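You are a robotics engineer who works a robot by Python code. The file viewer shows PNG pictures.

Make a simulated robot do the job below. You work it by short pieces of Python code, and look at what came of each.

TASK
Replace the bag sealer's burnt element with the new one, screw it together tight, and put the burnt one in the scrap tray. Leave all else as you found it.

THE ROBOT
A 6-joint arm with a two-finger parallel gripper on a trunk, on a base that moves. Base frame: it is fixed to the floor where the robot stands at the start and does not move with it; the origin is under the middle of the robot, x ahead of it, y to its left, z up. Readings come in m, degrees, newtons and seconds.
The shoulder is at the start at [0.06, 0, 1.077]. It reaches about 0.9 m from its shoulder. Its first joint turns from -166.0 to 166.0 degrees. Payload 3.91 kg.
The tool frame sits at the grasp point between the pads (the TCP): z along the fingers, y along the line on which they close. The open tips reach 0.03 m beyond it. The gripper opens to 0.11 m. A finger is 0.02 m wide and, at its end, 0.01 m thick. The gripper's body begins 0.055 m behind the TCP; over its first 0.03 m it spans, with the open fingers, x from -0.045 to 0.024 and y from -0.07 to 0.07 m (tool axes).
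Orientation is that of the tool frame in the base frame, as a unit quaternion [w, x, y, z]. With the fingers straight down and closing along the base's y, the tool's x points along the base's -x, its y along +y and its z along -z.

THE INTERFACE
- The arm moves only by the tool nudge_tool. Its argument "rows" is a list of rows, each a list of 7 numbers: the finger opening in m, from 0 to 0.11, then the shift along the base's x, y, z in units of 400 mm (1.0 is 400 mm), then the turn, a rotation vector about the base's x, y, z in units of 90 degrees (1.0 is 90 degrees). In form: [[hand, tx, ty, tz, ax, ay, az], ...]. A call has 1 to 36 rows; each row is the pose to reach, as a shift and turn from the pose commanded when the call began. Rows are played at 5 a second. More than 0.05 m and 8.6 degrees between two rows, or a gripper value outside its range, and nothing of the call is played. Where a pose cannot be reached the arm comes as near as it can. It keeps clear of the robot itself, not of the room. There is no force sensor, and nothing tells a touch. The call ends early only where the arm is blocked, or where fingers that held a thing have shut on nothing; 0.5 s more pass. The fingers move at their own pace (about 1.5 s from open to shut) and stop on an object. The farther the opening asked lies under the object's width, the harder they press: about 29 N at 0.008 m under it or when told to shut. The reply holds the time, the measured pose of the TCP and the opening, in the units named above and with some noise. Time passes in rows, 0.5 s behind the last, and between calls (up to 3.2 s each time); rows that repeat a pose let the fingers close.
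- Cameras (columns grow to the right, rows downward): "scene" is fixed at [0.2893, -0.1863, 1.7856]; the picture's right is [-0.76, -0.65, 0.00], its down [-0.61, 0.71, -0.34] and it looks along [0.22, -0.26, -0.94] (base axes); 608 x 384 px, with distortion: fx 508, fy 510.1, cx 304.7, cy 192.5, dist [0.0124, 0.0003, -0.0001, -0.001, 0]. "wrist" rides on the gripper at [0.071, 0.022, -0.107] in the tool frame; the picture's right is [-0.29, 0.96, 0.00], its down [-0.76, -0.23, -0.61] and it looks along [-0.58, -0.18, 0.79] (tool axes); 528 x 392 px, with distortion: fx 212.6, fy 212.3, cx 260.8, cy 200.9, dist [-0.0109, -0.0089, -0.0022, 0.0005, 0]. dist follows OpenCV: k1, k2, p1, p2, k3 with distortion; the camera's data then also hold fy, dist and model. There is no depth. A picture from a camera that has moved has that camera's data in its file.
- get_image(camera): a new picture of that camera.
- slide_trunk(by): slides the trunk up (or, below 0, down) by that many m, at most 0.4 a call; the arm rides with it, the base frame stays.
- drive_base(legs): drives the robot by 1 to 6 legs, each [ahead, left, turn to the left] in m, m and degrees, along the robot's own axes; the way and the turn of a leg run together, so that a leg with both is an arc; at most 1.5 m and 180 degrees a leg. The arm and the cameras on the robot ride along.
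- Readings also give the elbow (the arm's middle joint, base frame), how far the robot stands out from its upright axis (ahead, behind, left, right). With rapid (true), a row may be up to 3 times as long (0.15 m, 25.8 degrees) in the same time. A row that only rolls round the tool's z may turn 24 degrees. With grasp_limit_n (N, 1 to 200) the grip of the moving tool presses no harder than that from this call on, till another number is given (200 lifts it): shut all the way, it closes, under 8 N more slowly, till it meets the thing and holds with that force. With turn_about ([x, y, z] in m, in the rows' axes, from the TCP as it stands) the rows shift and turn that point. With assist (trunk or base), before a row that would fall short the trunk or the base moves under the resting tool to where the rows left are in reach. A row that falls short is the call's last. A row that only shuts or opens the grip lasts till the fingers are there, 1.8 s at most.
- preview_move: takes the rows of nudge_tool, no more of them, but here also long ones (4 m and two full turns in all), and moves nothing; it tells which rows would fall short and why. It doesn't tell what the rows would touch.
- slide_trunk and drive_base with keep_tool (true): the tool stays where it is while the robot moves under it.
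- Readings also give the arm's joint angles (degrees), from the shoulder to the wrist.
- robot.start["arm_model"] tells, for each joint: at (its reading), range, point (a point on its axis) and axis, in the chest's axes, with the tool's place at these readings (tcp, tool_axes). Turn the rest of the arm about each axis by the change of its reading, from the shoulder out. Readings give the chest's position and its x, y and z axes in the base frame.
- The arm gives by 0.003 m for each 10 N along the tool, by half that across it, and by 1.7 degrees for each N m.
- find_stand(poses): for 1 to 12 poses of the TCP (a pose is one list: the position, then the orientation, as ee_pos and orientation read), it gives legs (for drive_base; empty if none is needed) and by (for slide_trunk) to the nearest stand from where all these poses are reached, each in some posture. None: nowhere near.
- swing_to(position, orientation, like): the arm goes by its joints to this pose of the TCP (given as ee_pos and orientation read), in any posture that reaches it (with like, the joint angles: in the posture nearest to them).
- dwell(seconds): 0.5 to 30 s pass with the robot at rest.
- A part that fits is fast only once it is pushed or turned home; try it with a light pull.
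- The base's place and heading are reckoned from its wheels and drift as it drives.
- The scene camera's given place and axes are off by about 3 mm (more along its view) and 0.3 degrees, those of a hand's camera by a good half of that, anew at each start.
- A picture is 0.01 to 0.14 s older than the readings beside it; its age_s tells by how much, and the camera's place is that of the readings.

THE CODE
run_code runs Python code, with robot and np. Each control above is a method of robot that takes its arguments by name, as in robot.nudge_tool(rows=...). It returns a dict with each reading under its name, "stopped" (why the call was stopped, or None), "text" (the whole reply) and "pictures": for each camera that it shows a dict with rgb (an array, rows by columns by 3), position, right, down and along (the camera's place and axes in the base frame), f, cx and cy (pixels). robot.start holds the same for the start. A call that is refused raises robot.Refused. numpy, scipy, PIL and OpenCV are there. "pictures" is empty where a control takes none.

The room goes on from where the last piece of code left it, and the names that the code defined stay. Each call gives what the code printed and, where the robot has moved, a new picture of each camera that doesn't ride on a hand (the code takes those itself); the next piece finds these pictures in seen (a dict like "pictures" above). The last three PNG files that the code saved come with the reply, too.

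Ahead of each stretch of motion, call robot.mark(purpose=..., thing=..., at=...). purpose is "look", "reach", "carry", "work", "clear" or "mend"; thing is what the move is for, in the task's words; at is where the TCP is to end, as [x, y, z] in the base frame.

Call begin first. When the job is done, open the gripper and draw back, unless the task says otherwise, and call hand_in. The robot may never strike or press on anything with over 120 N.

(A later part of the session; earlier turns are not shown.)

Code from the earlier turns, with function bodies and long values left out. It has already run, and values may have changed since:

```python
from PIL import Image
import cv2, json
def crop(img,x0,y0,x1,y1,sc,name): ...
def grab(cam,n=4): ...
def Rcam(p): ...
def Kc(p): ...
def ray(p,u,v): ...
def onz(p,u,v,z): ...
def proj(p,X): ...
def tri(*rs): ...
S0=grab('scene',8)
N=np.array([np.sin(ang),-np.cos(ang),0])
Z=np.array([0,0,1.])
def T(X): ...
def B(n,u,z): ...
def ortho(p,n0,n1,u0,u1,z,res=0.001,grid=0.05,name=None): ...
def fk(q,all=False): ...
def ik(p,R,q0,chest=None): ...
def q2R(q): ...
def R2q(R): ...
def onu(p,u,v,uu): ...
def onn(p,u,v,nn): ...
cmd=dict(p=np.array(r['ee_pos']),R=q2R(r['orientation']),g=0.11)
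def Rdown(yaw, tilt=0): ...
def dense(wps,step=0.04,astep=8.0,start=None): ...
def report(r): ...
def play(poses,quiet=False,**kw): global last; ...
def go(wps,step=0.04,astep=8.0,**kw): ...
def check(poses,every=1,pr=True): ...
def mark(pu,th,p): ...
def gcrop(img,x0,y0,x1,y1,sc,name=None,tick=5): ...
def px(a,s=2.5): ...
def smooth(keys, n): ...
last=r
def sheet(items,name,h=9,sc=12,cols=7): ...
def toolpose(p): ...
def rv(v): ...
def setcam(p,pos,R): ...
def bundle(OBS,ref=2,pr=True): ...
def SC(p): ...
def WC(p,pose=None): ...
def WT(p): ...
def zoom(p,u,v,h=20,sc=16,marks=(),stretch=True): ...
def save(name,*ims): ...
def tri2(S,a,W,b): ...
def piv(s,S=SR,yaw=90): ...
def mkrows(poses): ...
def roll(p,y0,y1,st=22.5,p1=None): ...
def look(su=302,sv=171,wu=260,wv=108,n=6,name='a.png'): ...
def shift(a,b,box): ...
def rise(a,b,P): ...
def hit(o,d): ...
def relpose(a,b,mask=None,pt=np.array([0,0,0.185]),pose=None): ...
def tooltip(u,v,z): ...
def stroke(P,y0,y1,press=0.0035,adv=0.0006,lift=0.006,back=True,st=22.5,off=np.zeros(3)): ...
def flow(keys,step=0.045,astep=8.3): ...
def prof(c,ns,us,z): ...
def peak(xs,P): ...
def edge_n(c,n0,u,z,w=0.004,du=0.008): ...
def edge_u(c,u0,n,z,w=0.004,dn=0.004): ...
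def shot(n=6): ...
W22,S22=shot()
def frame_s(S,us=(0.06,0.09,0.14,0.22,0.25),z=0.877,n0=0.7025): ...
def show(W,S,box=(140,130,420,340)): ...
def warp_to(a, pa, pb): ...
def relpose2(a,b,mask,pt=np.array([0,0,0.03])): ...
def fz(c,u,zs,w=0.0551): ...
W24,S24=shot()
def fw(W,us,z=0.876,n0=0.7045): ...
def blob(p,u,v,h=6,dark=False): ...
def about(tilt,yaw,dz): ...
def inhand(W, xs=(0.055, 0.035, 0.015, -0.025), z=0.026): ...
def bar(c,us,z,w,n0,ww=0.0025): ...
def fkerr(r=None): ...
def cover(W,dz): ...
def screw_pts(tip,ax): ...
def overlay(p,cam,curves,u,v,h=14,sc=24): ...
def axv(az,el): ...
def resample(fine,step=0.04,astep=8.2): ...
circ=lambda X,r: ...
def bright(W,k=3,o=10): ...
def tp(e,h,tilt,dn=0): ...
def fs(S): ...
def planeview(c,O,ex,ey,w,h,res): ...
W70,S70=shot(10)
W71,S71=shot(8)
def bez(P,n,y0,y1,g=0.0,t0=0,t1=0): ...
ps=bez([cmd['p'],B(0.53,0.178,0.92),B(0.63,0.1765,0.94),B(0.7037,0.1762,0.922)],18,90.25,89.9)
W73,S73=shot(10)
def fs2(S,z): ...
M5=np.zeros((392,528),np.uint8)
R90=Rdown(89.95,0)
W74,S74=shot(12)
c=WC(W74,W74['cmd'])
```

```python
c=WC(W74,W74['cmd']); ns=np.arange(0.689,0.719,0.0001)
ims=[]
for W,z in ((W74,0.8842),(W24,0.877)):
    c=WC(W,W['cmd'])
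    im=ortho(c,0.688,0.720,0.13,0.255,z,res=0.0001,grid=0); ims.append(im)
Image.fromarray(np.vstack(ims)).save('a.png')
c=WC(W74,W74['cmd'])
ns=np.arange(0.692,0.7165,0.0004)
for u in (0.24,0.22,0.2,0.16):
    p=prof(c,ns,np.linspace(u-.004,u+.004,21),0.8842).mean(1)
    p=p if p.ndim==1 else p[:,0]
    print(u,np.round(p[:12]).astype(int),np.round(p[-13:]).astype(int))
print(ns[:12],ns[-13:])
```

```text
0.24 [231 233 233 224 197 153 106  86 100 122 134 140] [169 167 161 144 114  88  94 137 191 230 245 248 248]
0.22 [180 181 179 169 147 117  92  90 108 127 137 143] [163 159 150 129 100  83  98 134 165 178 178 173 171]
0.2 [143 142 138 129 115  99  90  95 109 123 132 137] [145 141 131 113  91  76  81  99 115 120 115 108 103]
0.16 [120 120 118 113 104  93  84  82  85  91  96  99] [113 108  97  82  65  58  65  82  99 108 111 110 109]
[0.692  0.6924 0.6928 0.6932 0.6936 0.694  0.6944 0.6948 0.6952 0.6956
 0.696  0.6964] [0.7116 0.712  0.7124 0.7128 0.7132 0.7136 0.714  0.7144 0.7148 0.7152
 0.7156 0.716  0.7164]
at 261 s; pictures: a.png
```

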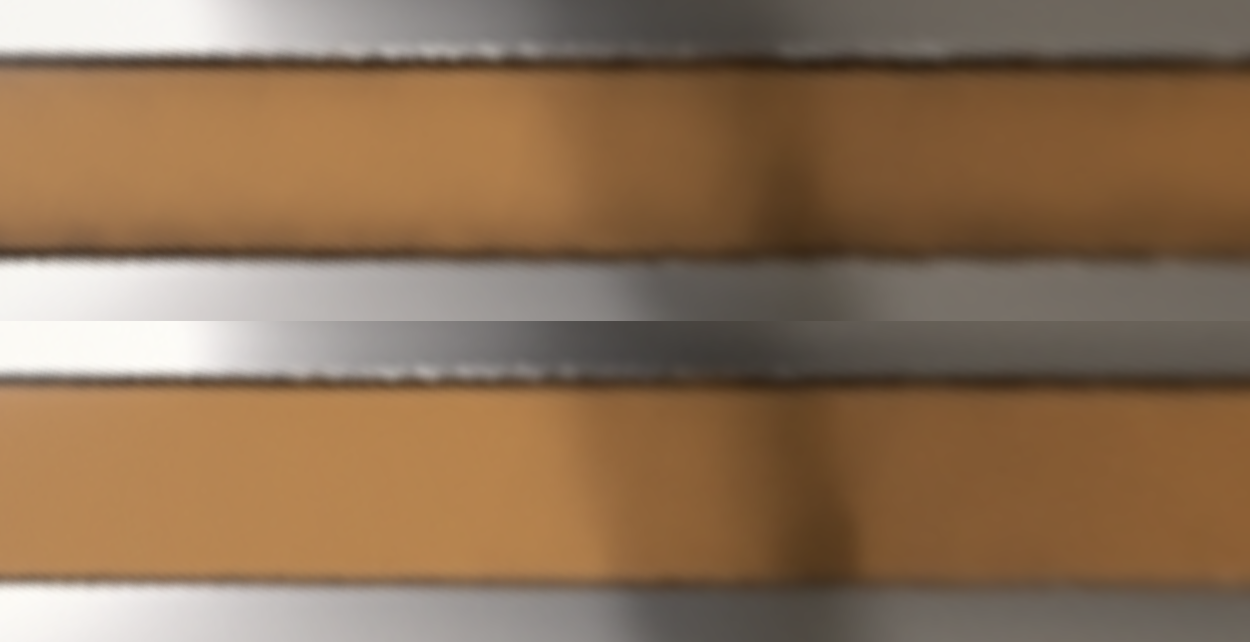

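```python
r=play([(B(0.7032,0.1757,z),R90,0.0) for z in (0.912,0.911,0.9098,0.9086,0.9074,0.9062,0.9054,0.9048)]); print(fkerr())
W75,S75=shot(12)
print(fs2(S0,0.877)); print(fs2(S75,0.877))
for Wr in (W22,W24): print(relpose2(Wr,W75,M5))
c=WC(W75,W74['cmd']); print('in hand',bar(c,(0.23,0.215,0.2,0.18,0.16,0.14),0.8842,0.0545,0.704))
show(W75,S75,(200,130,340,220))
Image.fromarray(np.vstack([ortho(WC(W,W['cmd']),0.67,0.738,0.13,0.255,0.877,res=0.00015,grid=0) for W in (W75,W24)])).save('b.png')
```

```text
t 262.8 cmd [0.7032 0.1757 0.9048] err mm [-1.6  0.8  1.5] deg [ 0.17 -0.19  0.01] g 0.0536 q [63.8, 46.2, 0.0, 83.7, 0.2, 49.9, 71.3] stop None
(array([0.1, 0.1, 2.5]), array([ 0.06, -0.26, -0.04]), [-0.517, 0.073])
('back', [0.7293, 0.7292, 0.7296, 0.7299], 'winB', [0.7133, 0.7134, 0.7136, 0.7136, 0.7138], 'winF', [0.6923, 0.692, 0.6919, 0.6919, 0.6921], 'end', 0.0416, 0.0418, 'winEnd', 0.0742)
('back', [0.7281, 0.7284, 0.7287, 0.7288], 'winB', [0.7125, 0.7127, 0.7128, 0.7132, 0.7128], 'winF', [0.6908, 0.6907, 0.6939, 0.6938, 0.6913], 'end', 0.0415, 0.0415, 'winEnd', 0.073)
(array([0.04, 0.8 , 1.17]), array([-0.05, -0.29, -0.03]), 34, 0.084)
(array([-0.19,  0.84,  1.39]), array([-0.09, -0.15, -0.01]), 34, 0.069)
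in hand [(0.0543, 0.7044), (0.0544, 0.7043), (0.0545, 0.7043), (0.0543, 0.704), (0.0545, 0.7042), (0.0548, 0.7042)]
at 263 s; pictures: scene, a.png, c.png, b.png
```

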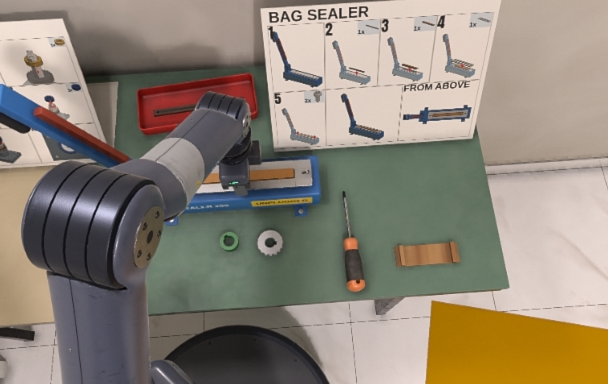

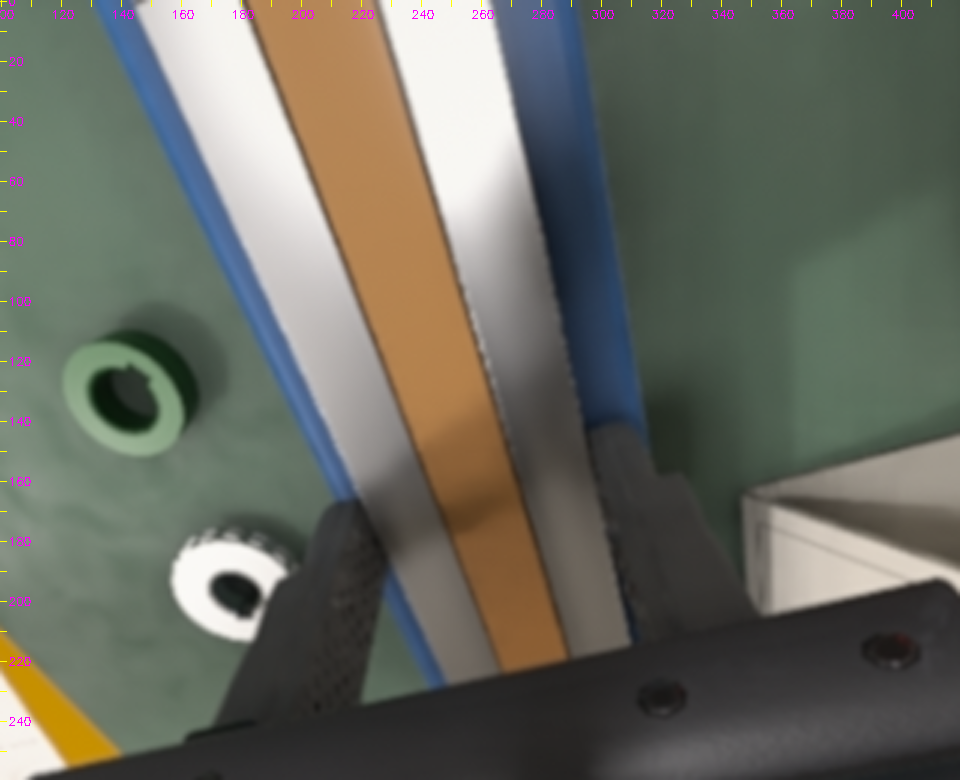

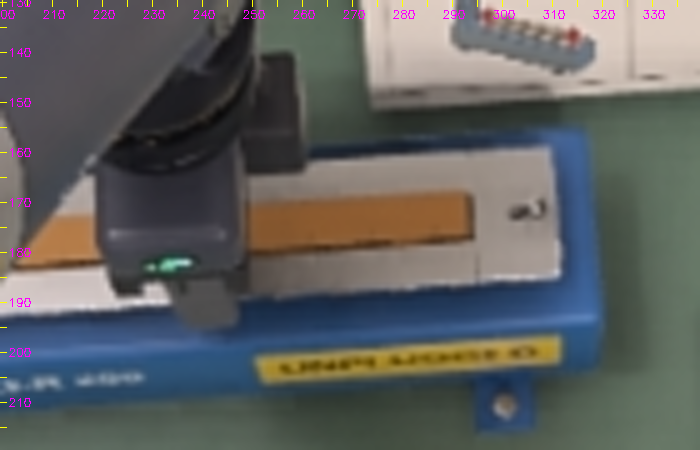

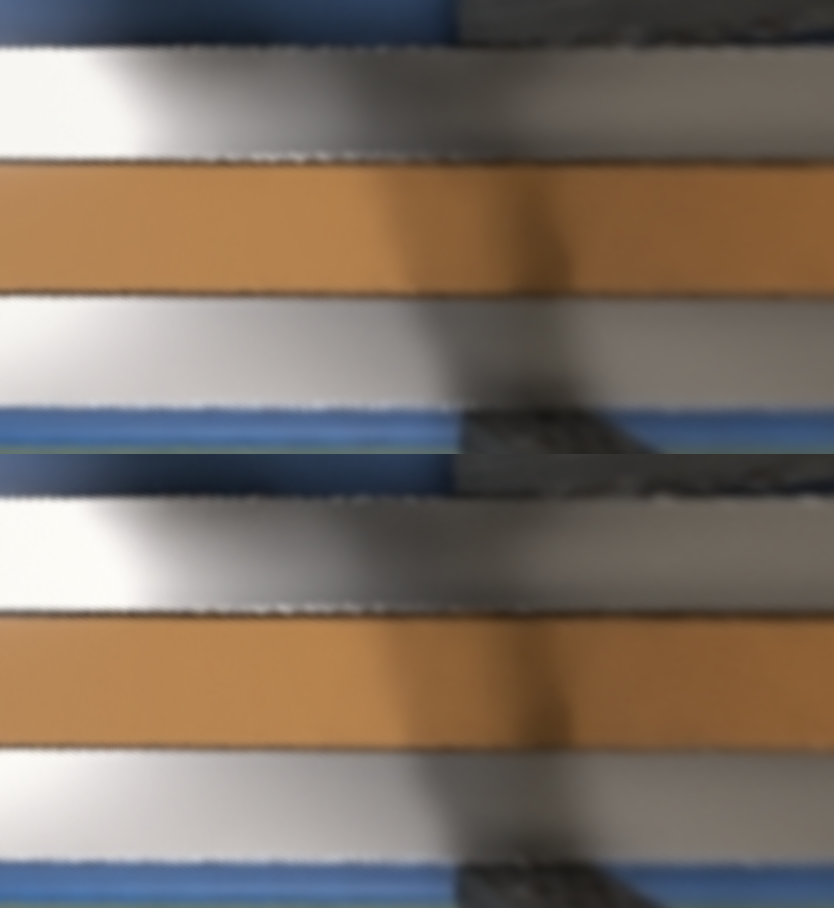

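```python
r=play([(B(0.7040,0.1758,0.9054),R90,0.0)]); print(fkerr())
W76,S76=shot(12)
print(fs2(S0,0.877)); print(fs2(S76,0.877))
for Wr in (W22,W24): print(relpose2(Wr,W76,M5))
print(relpose(W75,W76,M5,np.array([0,0,0.03])))
save('b.png',zoom(S76,303,171,h=12,sc=20),zoom(S70,303,171,h=12,sc=20),zoom(S0,303,171,h=12,sc=20))
print(T(onz(SC(S70),*blob(S70,302,172.5,4,True),0.873)))
```

```text
t 263.1 cmd [0.704  0.1758 0.9054] err mm [-2.4  0.7  0.9] deg [ 0.11 -0.04  0.01] g 0.0536 q [63.8, 46.3, 0.0, 83.7, 0.2, 49.9, 71.4] stop None
(array([-1. ,  0.1,  1.1]), array([ 0.09, -0.16, -0.14]), [-0.517, 0.073])
('back', [0.7293, 0.7292, 0.7296, 0.7299], 'winB', [0.7133, 0.7134, 0.7136, 0.7136, 0.7138], 'winF', [0.6923, 0.692, 0.6919, 0.6919, 0.6921], 'end', 0.0416, 0.0418, 'winEnd', 0.0742)
('back', [0.7281, 0.7284, 0.7287, 0.7288], 'winB', [0.7125, 0.7127, 0.7129, 0.7133, 0.7129], 'winF', [0.6908, 0.6907, 0.6939, 0.6938, 0.6913], 'end', 0.0415, 0.0415, 'winEnd', 0.073)
(array([-0.7 ,  0.69,  0.6 ]), array([-0.03, -0.24, -0.04]), 34, 0.084)
(array([-0.9 ,  0.71,  0.85]), array([-0.05, -0.09, -0.03]), 34, 0.075)
(array([ 0.01,  0.01, -0.02]), array([-0.  ,  0.04, -0.01]), 57, 0.028)
[0.7023 0.0583 0.873 ]
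at 263 s; pictures: scene, b.png
```

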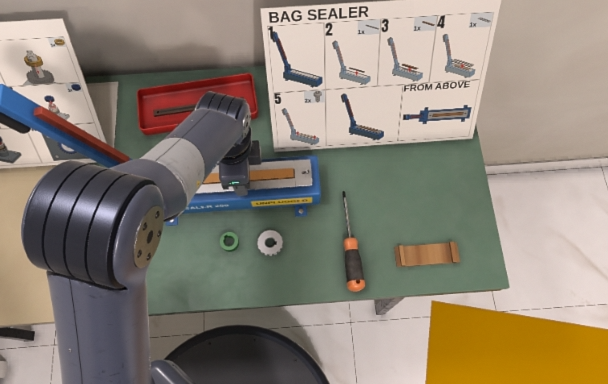

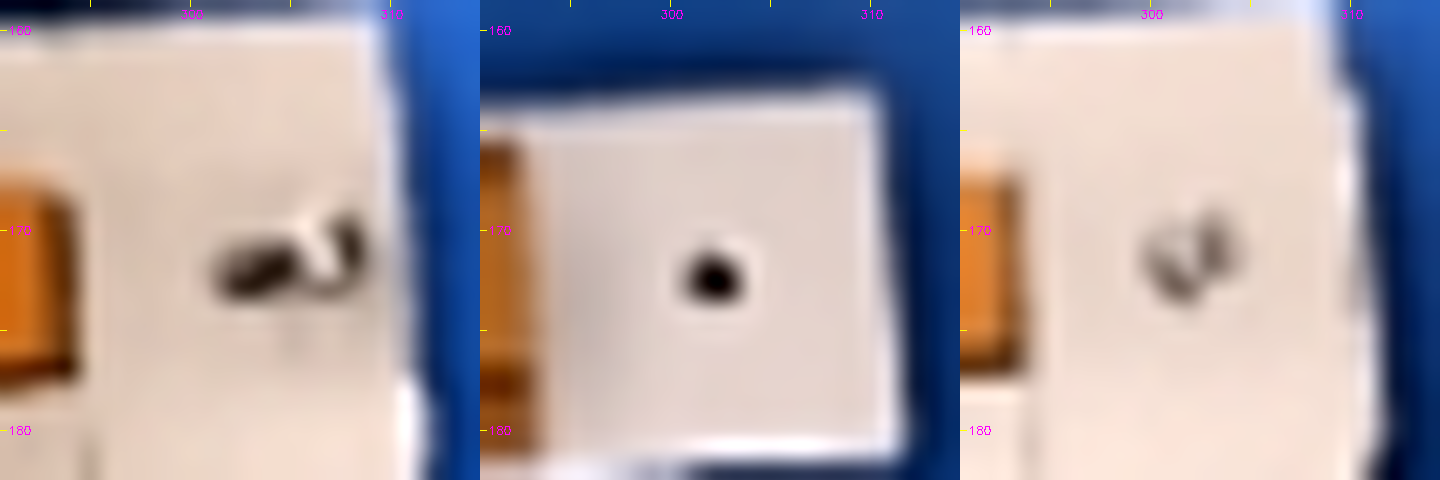

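```python
us=(0.05,0.06,0.075,0.09,0.11,0.14,0.22,0.235)
for nm in ('S0','S20','S22','S24','S32','S76'):
    if nm in globals(): print(nm,frame_s(globals()[nm],us))
print(shift(S0,S76,(280,60,440,140)) if True else '')
```

```text
S0 ([0.7022, 0.7021, 0.7023, 0.7024, 0.7024, 0.7023, 0.7026, 0.7027], 0.0413)
S20 ([0.7016, 0.7015, 0.7018, 0.702, 0.702, 0.7022, 0.703, 0.7029], 0.0414)
S22 ([0.7013, 0.7013, 0.7016, 0.7017, 0.7016, 0.7019, 0.7016, 0.7005], 0.0414)
S24 ([0.7017, 0.7016, 0.7018, 0.7019, 0.7019, 0.7021, 0.7016, 0.7013], 0.0414)
S32 ([0.7026, 0.7027, 0.7026, 0.7026, 0.7026, 0.7026, 0.7025, 0.7013], 0.0412)
S76 ([0.7009, 0.7011, 0.7012, 0.7014, 0.7013, 0.7011, 0.7015, 0.7003], 0.0413)
[-0.0071 -0.0277  0.9752]
at 263 s; pictures: none, as the robot has not moved
```

```python
r=play([(B(0.7044,0.1758,0.9072),R90,0.0),(B(0.7044,0.1758,0.9062),R90,0.0),(B(0.7043,0.1758,0.9053),R90,0.0)]); print(fkerr())
W77,S77=shot(12)
print(frame_s(S77,us))
print(relpose(W75,W77,M5,np.array([0,0,0.03])))
Image.fromarray(np.vstack([ortho(WC(W,W['cmd']),0.67,0.738,0.13,0.255,0.877,res=0.00015,grid=0) for W in (W77,W24)])).save('a.png')
save('b.png',zoom(S77,303,171,h=12,sc=20),zoom(S70,303,171,h=12,sc=20),zoom(S0,303,171,h=12,sc=20))
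```

```text
t 263.9 cmd [0.7043 0.1758 0.9053] err mm [1.  1.1 0.4] deg [ 0.02 -0.26  0.01] g 0.0536 q [63.7, 46.3, 0.0, 83.6, 0.2, 49.8, 71.5] stop None
(array([0. , 0.5, 1.6]), array([ 0.03, -0.35, -0.14]), [-0.517, 0.073])
([0.7022, 0.7025, 0.7024, 0.7027, 0.7028, 0.7007, 0.7026, 0.7017], 0.0413)
(array([ 1.53, -0.01,  0.13]), array([-0.04, -0.14, -0.05]), 57, 0.066)
at 264 s; pictures: scene, a.png, b.png
```

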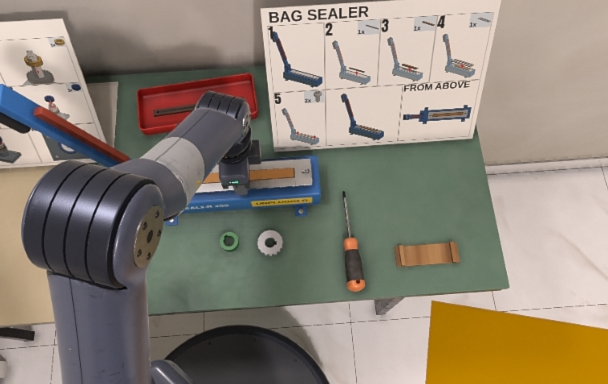

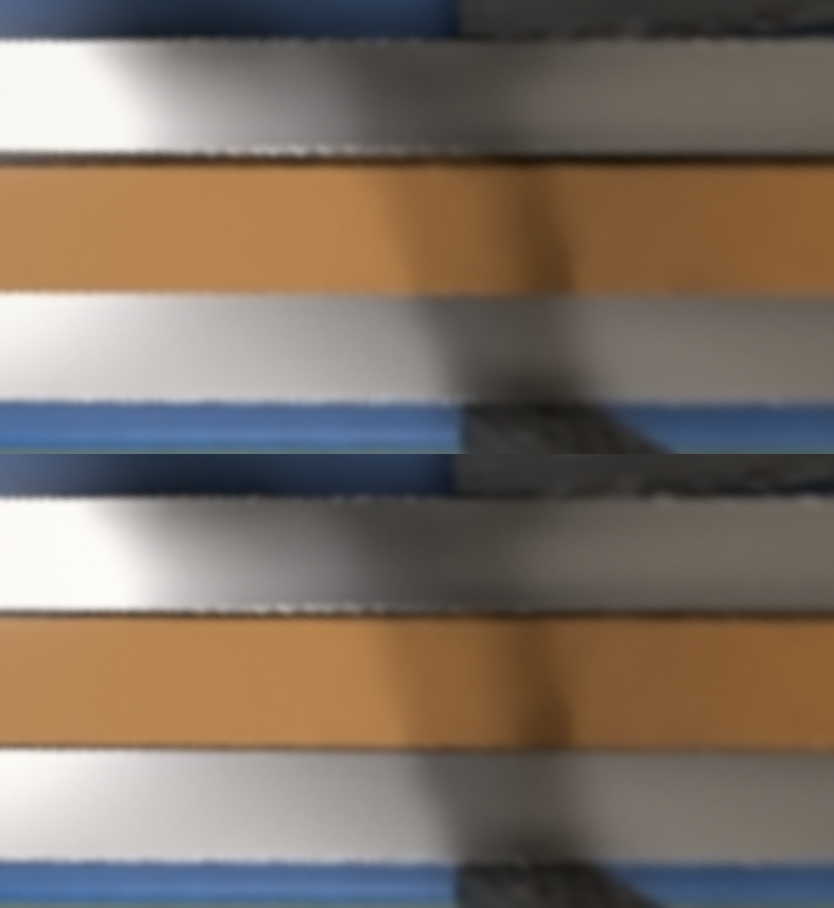

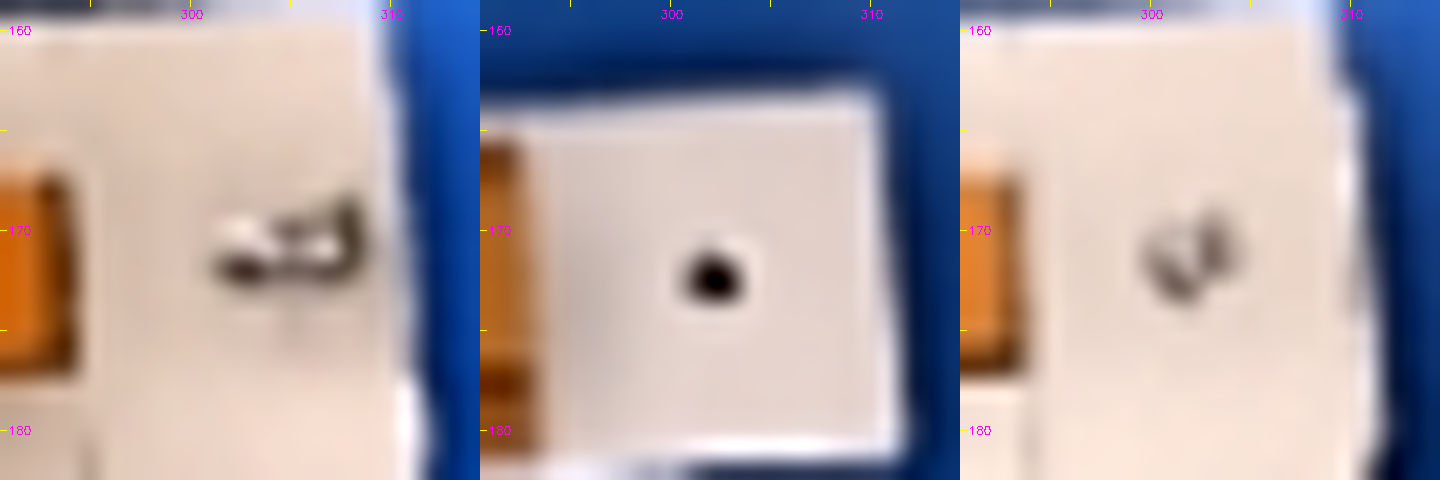

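```python
am=robot.start['arm_model']; print(am)
HD=B(0.7040,0.0505,0.8825)
print(T(onz(SC(S77),307,170.6,0.882)))
for yaw,t,hx in ((90,62,-.007),(90,55,-.007),(90,50,-.007),(270,-62,.007),(270,-55,.007),(270,-50,.007),(262,-58,.007)):
    R=Rdown(yaw,t); p=HD-R@np.array([hx,0,0.027])
    ps=flow([(0.7043,0.1758,0.93,90,0,0.06),(*T(p),yaw,t,0.02)])
    print(yaw,t,np.round(T(p),4),len(ps)); q=check(ps,pr=False); 
    q,e=ik(p,R,q); _,_,pts=fk(q,True); pts=pts@np.array(last['chest axes'])+np.array(last['chest position']); print('   ',np.round(q),round(e,4),np.round(T(pts[5]),3))
```

```text
{'at': [77.22, 25.4, 0.0, 94.1, -0.01, 60.5, -77.21], 'range': [[-164.0, 164.0], [-84.0, 118.0], [0.0, 0.0], [2.0, 152.0], [-164.0, 164.0], [-115.0, 115.0], [-172.0, 172.0]], 'point': [[0.0601, 0.0004, -0.1655], [0.0601, 0.0005, 0.0002], [0.0705, -0.0452, 0.0988], [0.0887, -0.1252, 0.3419], [0.1061, -0.2021, 0.2629], [0.1501, -0.3961, 0.1505], [0.1501, -0.3961, 0.0805]], 'axis': [[-0.0001, -0.0004, -1.0], [0.9752, 0.2212, -0.0002], [0.0, 0.0, 0.0], [0.9752, 0.2212, -0.0002], [0.1925, -0.849, -0.492], [0.9752, 0.2213, -0.0003], [-0.0002, -0.0005, -1.0]], 'slides': [False, False, False, False, False, False, False], 'tcp': [0.15, -0.3962, -0.0545], 'tool_axes': [[-1.0, 0.0001, 0.0002], [0.0001, 1.0, -0.0005], [-0.0002, -0.0005, -1.0]]}
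[0.7019 0.0489 0.882 ]
90 62 [0.704  0.0299 0.9014] 8
    [ 92.  84.   0.  27.  42. 115.  46.] 0.0085 [ 0.702 -0.15   0.998]
90 55 [0.704  0.0324 0.9037] 7
    [ 91.  79.   0.  33.  38. 109.  44.] 0.0 [ 0.704 -0.136  1.021]
90 50 [0.704  0.0343 0.9052] 7
    [ 90.  76.   0.  37.  34. 104.  43.] 0.0 [ 0.704 -0.123  1.037]
270 -62 [0.704  0.0299 0.9014] 23
    [  92.   84.    0.   27.   42.  115. -134.] 0.0083 [ 0.702 -0.15   0.998]
270 -55 [0.704  0.0324 0.9037] 23
    [  91.   79.    0.   33.   38.  109. -136.] 0.0 [ 0.704 -0.136  1.021]
270 -50 [0.704  0.0343 0.9052] 23
    [  90.   76.    0.   37.   34.  104. -137.] 0.0 [ 0.704 -0.123  1.037]
262 -58 [0.7013 0.0315 0.9027] 22
    [  93.   77.    0.   39.   43.  105. -134.] 0.0 [ 0.677 -0.141  1.011]
at 264 s; pictures: none, as the robot has not moved
```

```python
RP=Rdown(270,-58); PP=HD-RP@np.array([0.007,0,0.027])
mark('clear','clamp frame',B(0.7043,0.1758,0.922))
r=play([(cmd['p'],R90,0.066),(B(0.7043,0.1758,0.922),R90,0.066)],grasp_limit_n=18)
mark('mend','right screw',PP)
ps=flow([(0.7043,0.1758,0.922,89.95,0,0.066),(0.703,0.12,0.94,170,0,0.04),(0.704,0.06,0.936,245,-15,0.028),(0.704,0.040,0.927,270,-36,0.026)])
check(ps,6); r=play(ps); print(fkerr())
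W78,S78=shot(10)
show(W78,S78,(140,120,420,300))
print(frame_s(S78,(0.09,0.11,0.14,0.17,0.2,0.22,0.25,0.28)))
```

```text
t 265.0 cmd [0.7043 0.1758 0.922 ] err mm [-0.9 -0.3 -1.3] deg [ 0.02 -0.26 -0.1 ] g 0.0657 q [63.7, 44.6, 0.0, 83.3, 0.1, 51.8, 71.5] stop None
0 [64. 45.  0. 82.  0. 53. 63.] 0.0 elb [0.468 0.252 1.356] wr [0.704 0.17  1.13 ]
6 [68. 45.  0. 79.  0. 56.  9.] 0.0 elb [0.462 0.238 1.356] wr [0.703 0.136 1.143]
12 [ 72.  46.   0.  77.   2.  56. -46.] 0.0 elb [0.459 0.219 1.351] wr [0.696 0.096 1.144]
18 [  81.   51.    0.   69.   16.   64. -109.] 0.0 elb [0.459 0.174 1.329] wr [0.682 0.012 1.134]
22 [  87.   65.    0.   48.   26.   92. -137.] 0.0 elb [0.483 0.117 1.255] wr [ 0.704 -0.08   1.093]
t 270.1 cmd [0.704 0.04  0.927] err mm [-1.2 -1.2  0.1] deg [0.2  0.   0.33] g 0.0256 q [87.1, 65.3, 0.0, 48.4, 26.0, 92.1, -137.2] stop None
(array([-0.5, -0.4,  1.6]), array([ 0.11, -0.08,  0.14]), [-0.517, 0.073])
([0.7012, 0.7042, 0.7028, 0.7043, 0.7033, 0.7034, 0.7032, 0.7032], 0.0416)
at 270 s; pictures: scene, a.png, c.png
```

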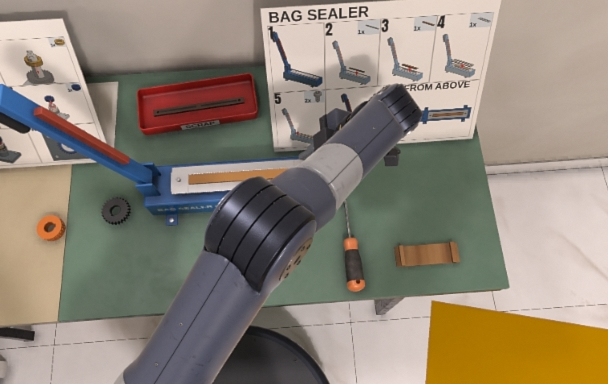

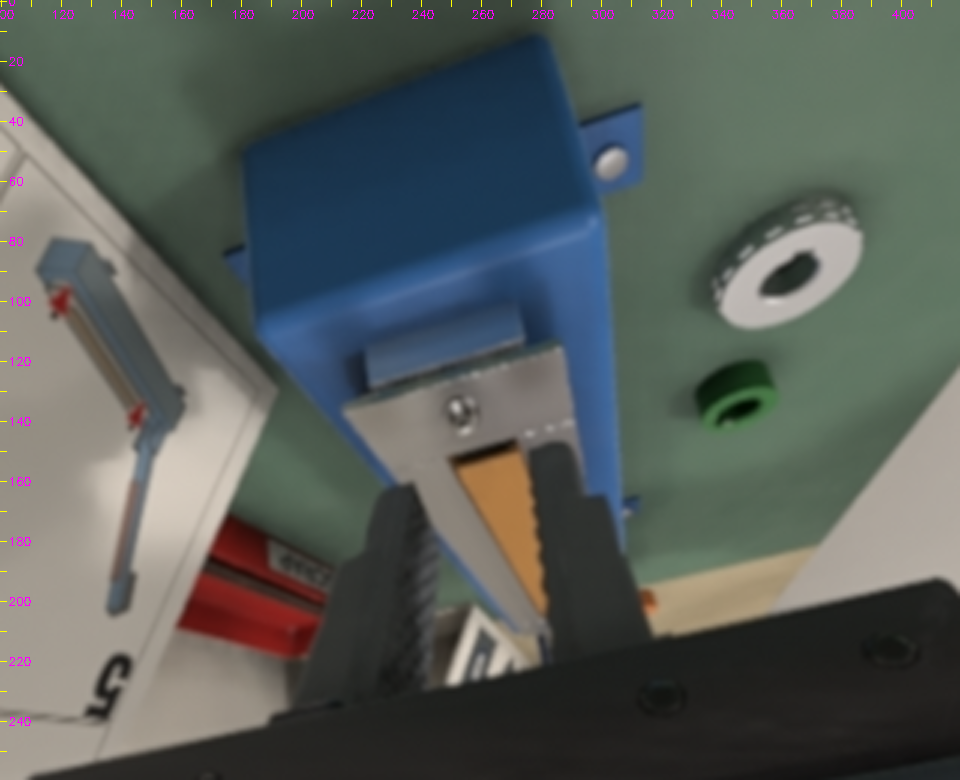

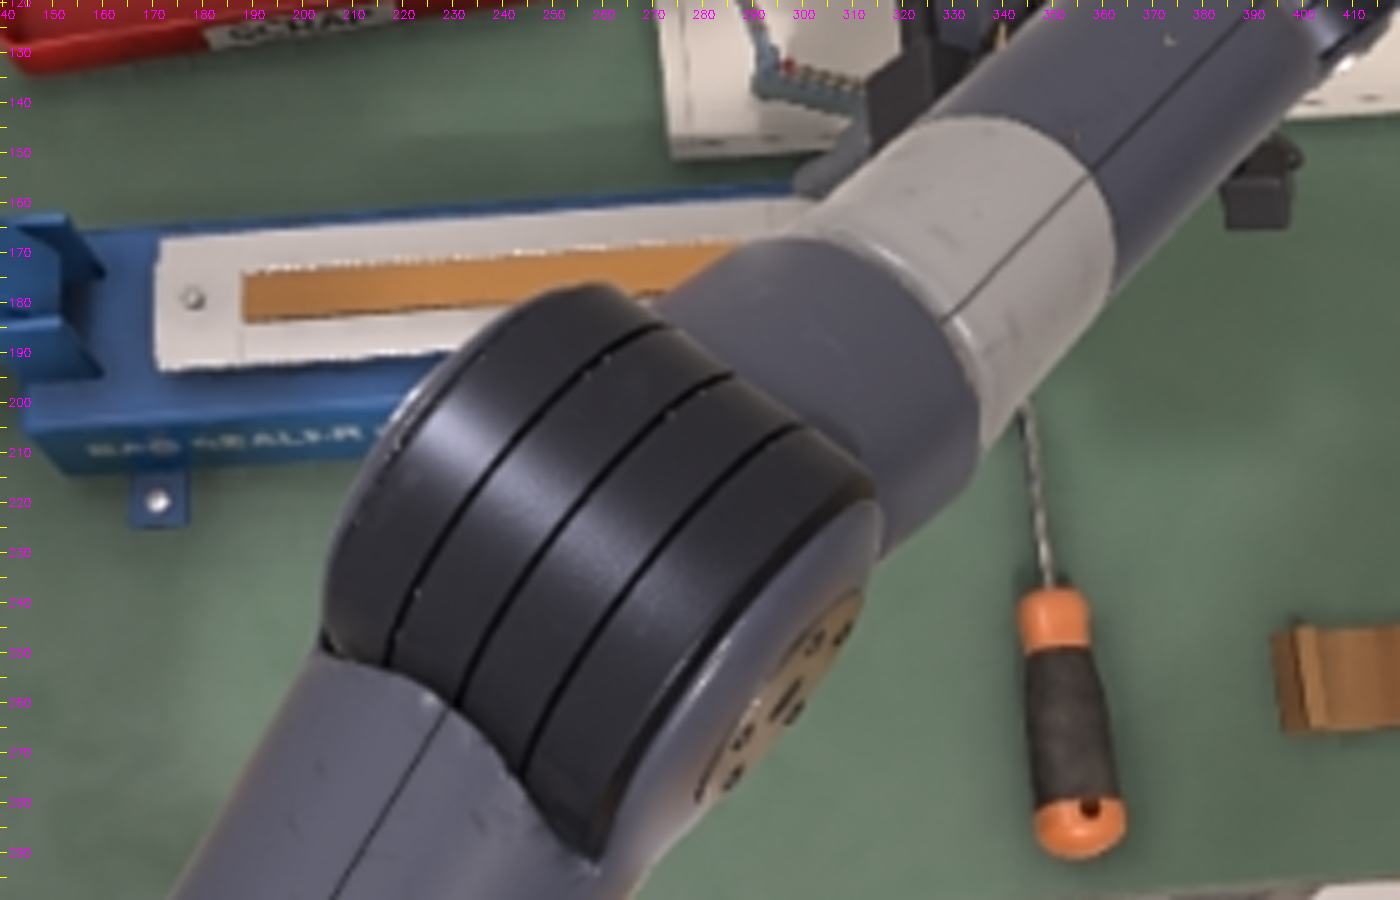

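```python
def rect(n0,n1,u0,u1,z): return np.array([B(n0,u0,z),B(n1,u0,z),B(n1,u1,z),B(n0,u1,z),B(n0,u0,z)])
def scr(head,ax):
    # head: centre of the head's rim; ax: from tip to head
    ax=ax/np.linalg.norm(ax); e1=np.cross(ax,N); e1/=np.linalg.norm(e1); e2=np.cross(ax,e1); th=np.linspace(0,2*np.pi,25)
    return [head+ax*s+r*(np.cos(th)[:,None]*e1+np.sin(th)[:,None]*e2) for s,r in ((-.0112,.0025),(-.0012,.00425),(.0012,.00425))]
def fmodel(nc=0.7037,ue=0.0425,z=0.8775):
    return [rect(nc-.0272,nc+.0272,ue,ue+.1,z),rect(nc-.0103,nc+.0103,ue+.0312,ue+.1,z),circ(B(nc,ue+.0165,z),.003)]
c=WC(W78,W78['cmd'])
print(T(c['position']))
print(bar(c,(0.048,0.055,0.065,0.072),0.8775,0.0545,0.7037,0.003))
for z in (0.881,0.882,0.883): print(T(onz(c,253,137.2,z)))
save('a.png',overlay(W78,c,fmodel()+scr(B(0.7035,0.050,0.8818),axv(-90,19)),253,137,h=44,sc=12))
save('b.png',zoom(W78,253,137,h=14,sc=24),zoom(S78,178,179,h=12,sc=28))
```

```text
[ 0.6818 -0.0805  0.9726]
[(0.0544, 0.7036), (0.0545, 0.7036), (0.0546, 0.7037), (0.0545, 0.7038)]
[0.7037 0.0529 0.881 ]
[0.7035 0.0515 0.882 ]
[0.7032 0.05   0.883 ]
at 270 s; pictures: a.png, b.png
```

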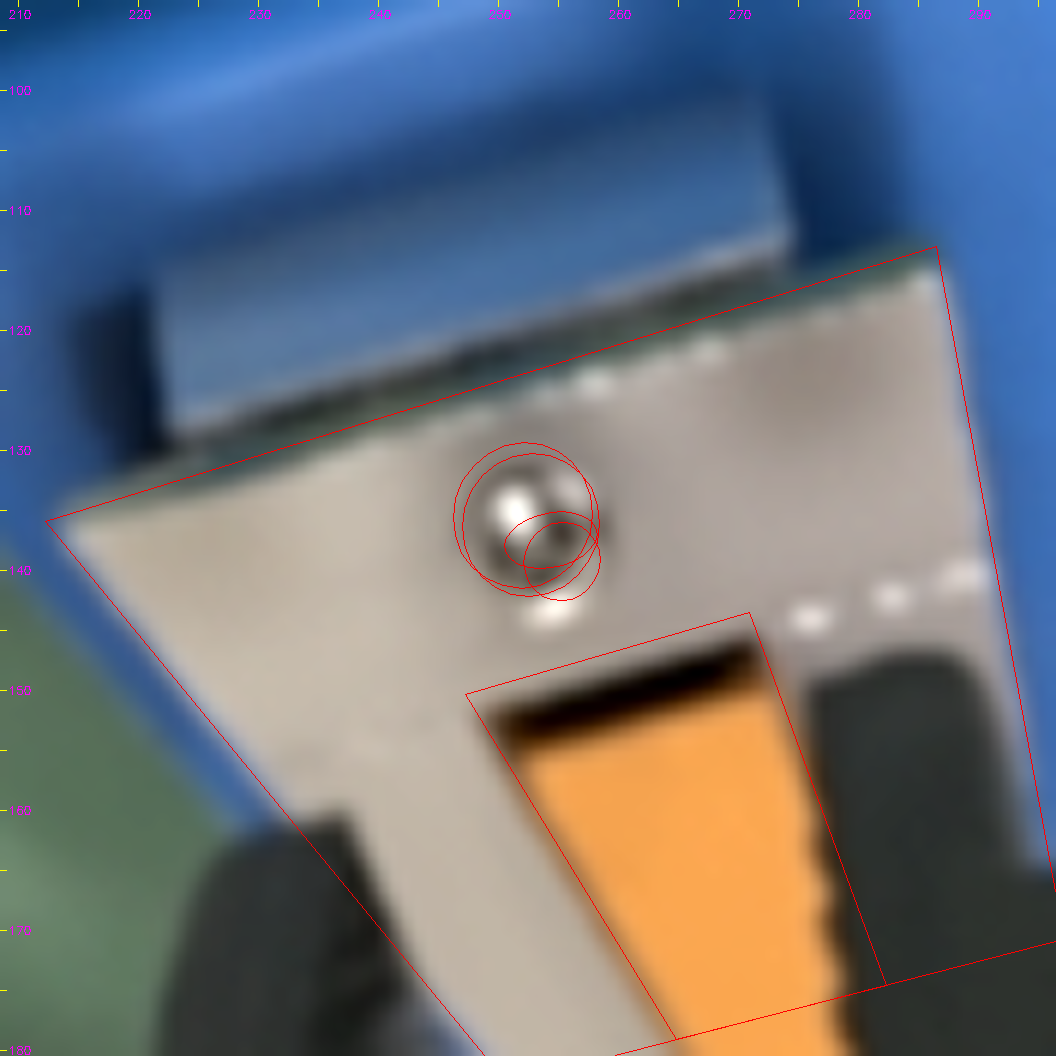

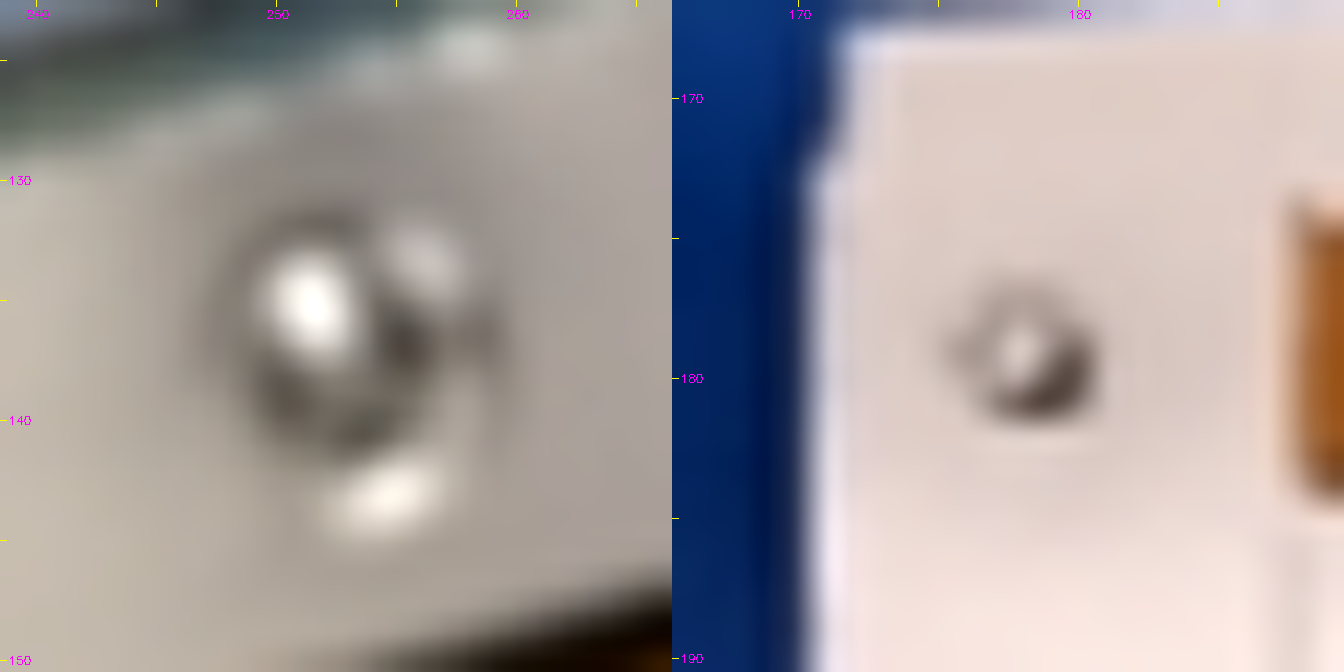

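```python
HD=B(0.7042,0.0520,0.8820); HT=np.array([0.0068,0,0.0272]); PP=HD-RP@HT
mark('mend','right screw',PP)
ps=flow([(0.704,0.040,0.927,270,-36,0.026),(*T(PP+0.010*Z),270,-54,0.02),(*T(PP+0.004*Z),270,-58,0.018)],astep=7)
r=play(ps); print(fkerr())
W79,S79=shot(10)
c=WC(W79,W79['cmd']); print(T(c['position']))
print(bar(c,(0.048,0.055,0.065),0.8775,0.0545,0.7037,0.005))
save('a.png',overlay(W79,c,fmodel(ue=0.0445)+scr(B(0.7035,0.052,0.882),axv(-90,19)),257,155,h=48,sc=11))
save('b.png',zoom(W79,257,155,h=22,sc=22))
gcrop(W79['rgb'],100,0,420,260,3,'c.png',tick=10)
```

```text
t 271.3 cmd [0.7042 0.0325 0.9062] err mm [-2.1  0.5  0.9] deg [-0.27  0.25  0.42] g 0.0177 q [90.9, 80.4, 0.0, 31.0, 39.1, 111.9, -135.9] stop None
(array([-0.8,  0. ,  1.4]), array([-0.32,  0.07,  0.38]), [-0.517, 0.073])
[ 0.682  -0.0962  0.9033]
[(0.0549, 0.7046), (0.0566, 0.7053), (0.0567, 0.7054)]
at 271 s; pictures: scene, a.png, b.png, c.png
```

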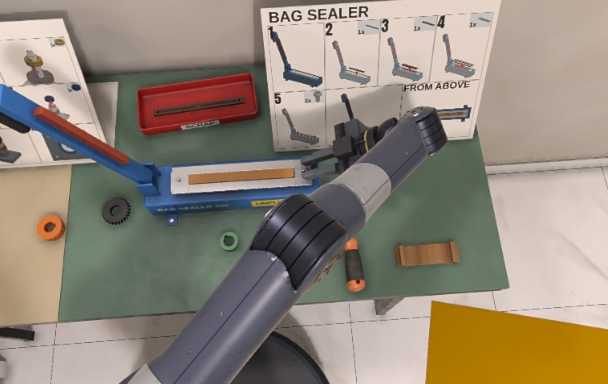

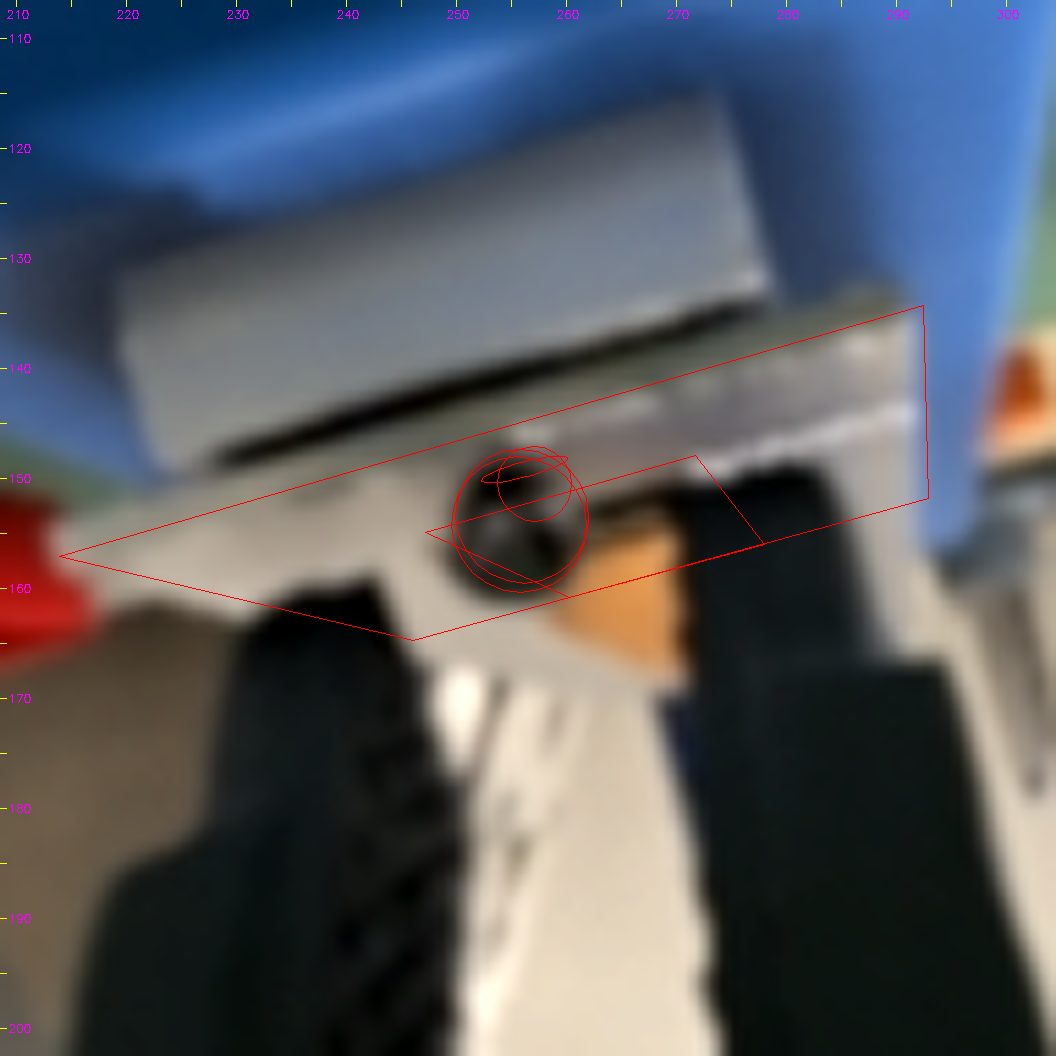

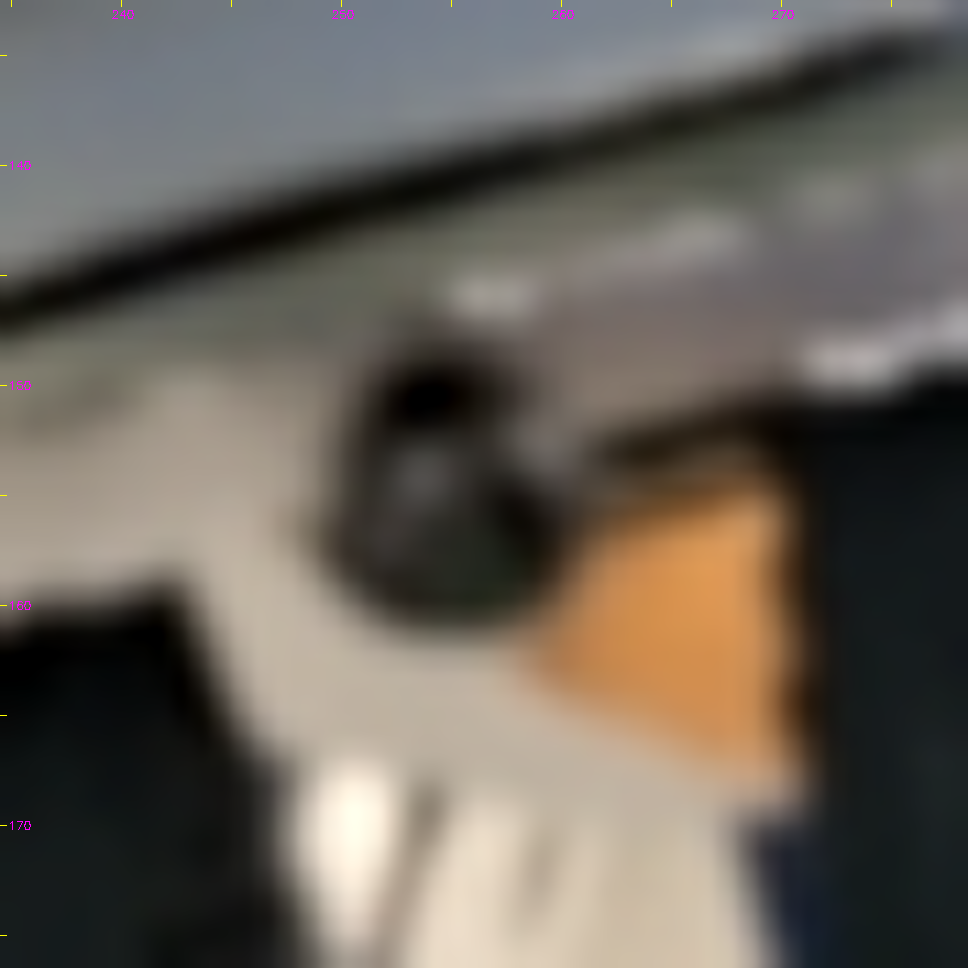

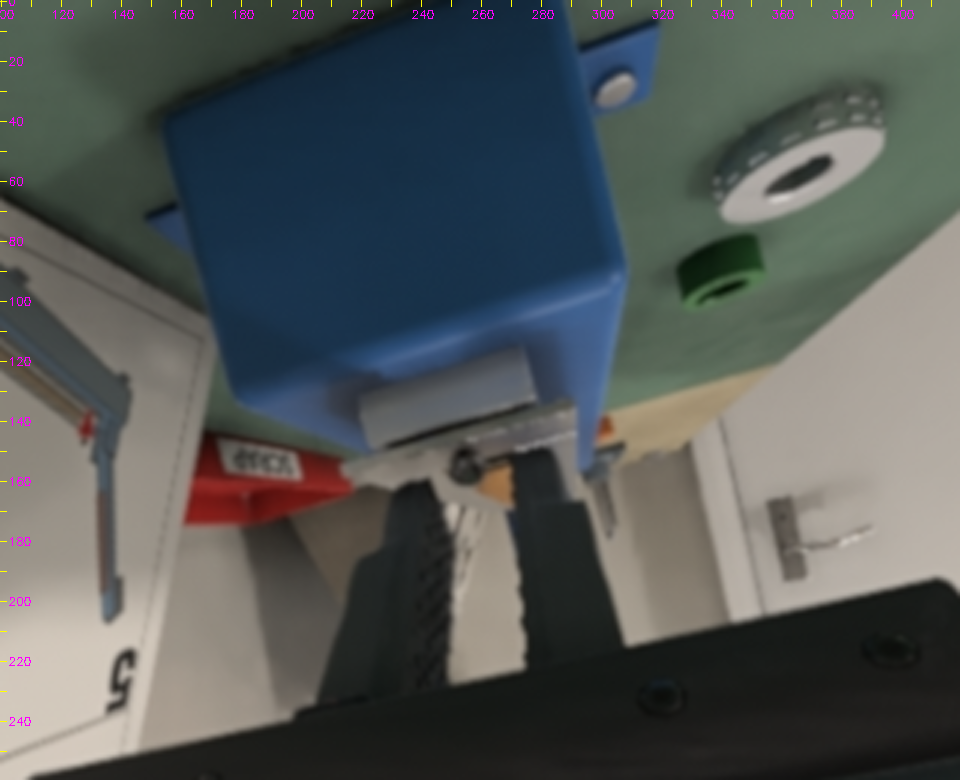

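```python
def fing(pose,g):
    t,R=pose; out=[]
    for s in (-1,1):
        out.append(np.array([t+R@np.array([x,s*g/2,z]) for x,z in ((.01,0),(.01,.03),(-.01,.03),(-.01,0))]))
    return out
o,d=ray(WC(W78,W78['cmd']),253.3,137.6); o2,d2=ray(WC(W79,W79['cmd']),254.6,155)
t=np.linalg.lstsq(np.c_[d,-d2],o2-o,rcond=None)[0]; print(T(o+t[0]*d),T(o2+t[1]*d2))
save('a.png',overlay(S79,SC(S79),fing((W79['cmd'][0]+B(-.0016,-.001,0),RP),0.0177),307,170,h=20,sc=18),zoom(S79,307,170,h=20,sc=18))
save('b.png',overlay(W79,WC(W79,W79['cmd']),fing(W79['cmd'],0.0177),257,160,h=30,sc=14))
```

```text
[0.7033 0.0511 0.8826] [0.7044 0.051  0.8827]
at 271 s; pictures: a.png, b.png
```

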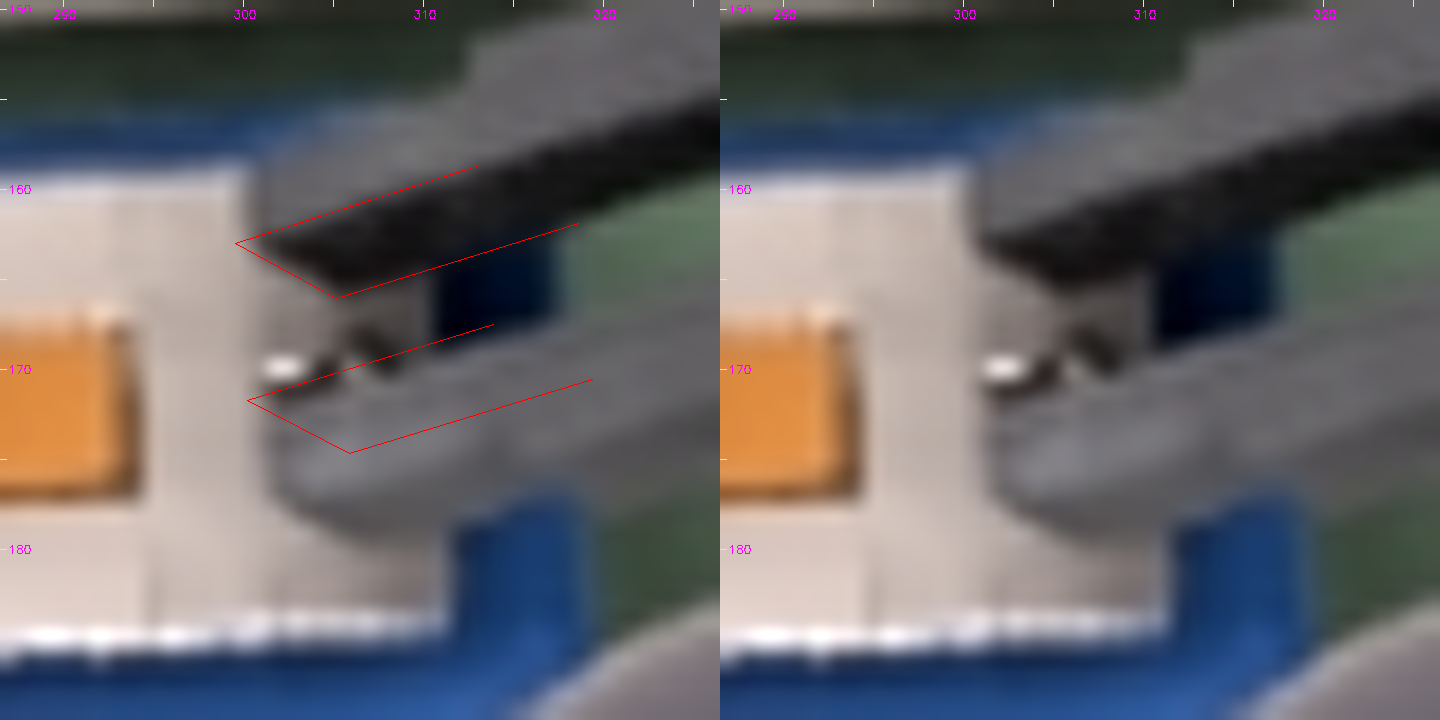

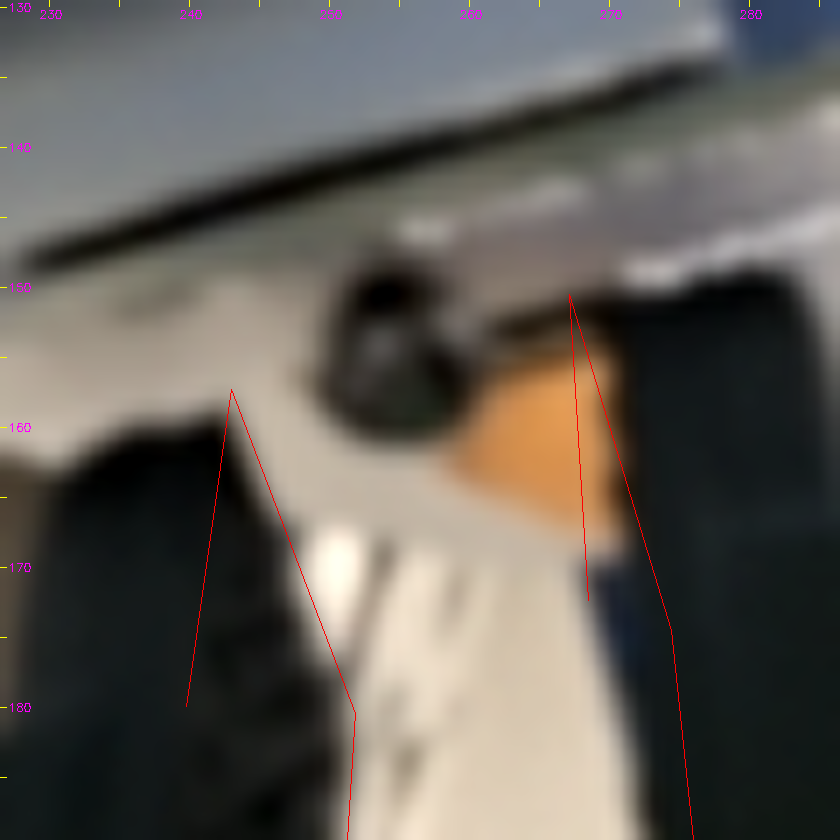

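```python
PP=cmd['p']+B(0.0009,-0.0017,-0.0040)
mark('mend','right screw',PP)
r=play([(PP+0.001*Z,RP,0.014),(PP,RP,0.014),(PP,RP,0.0)],grasp_limit_n=5); print(fkerr())
W80,S80=shot(10)
save('a.png',zoom(W80,257,157,h=22,sc=16),zoom(S80,307,170,h=20,sc=18))
```

```text
t 272.6 cmd [0.7051 0.0308 0.9022] err mm [-2.5 -0.3  0.8] deg [0.27 0.1  0.02] g 0.0087 q [91.1, 81.4, 0.0, 29.9, 39.6, 112.2, -135.6] stop None
(array([-0.9, -0.3,  1.1]), array([0.15, 0.03, 0.02]), [-0.517, 0.073])
Traceback (most recent call last):
  File "code113", line 5, in <module>
    save('a.png',zoom(W80,257,157,h=22,sc=16),zoom(S80,307,170,h=20,sc=18))
    ~~~~^^^^^^^^^^^^^^^^^^^^^^^^^^^^^^^^^^^^^^^^^^^^^^^^^^^^^^^^^^^^^^^^^^^
  File "code18", line 14, in save
    def save(name,*ims): Image.fromarray(np.hstack(ims)).save(name)
                                         ~~~~~~~~~^^^^^
ValueError: all the input array dimensions except for the concatenation axis must match exactly, but along dimension 0, the array at index 0 has size 704 and the array at index 1 has size 720
at 273 s; pictures: scene
```

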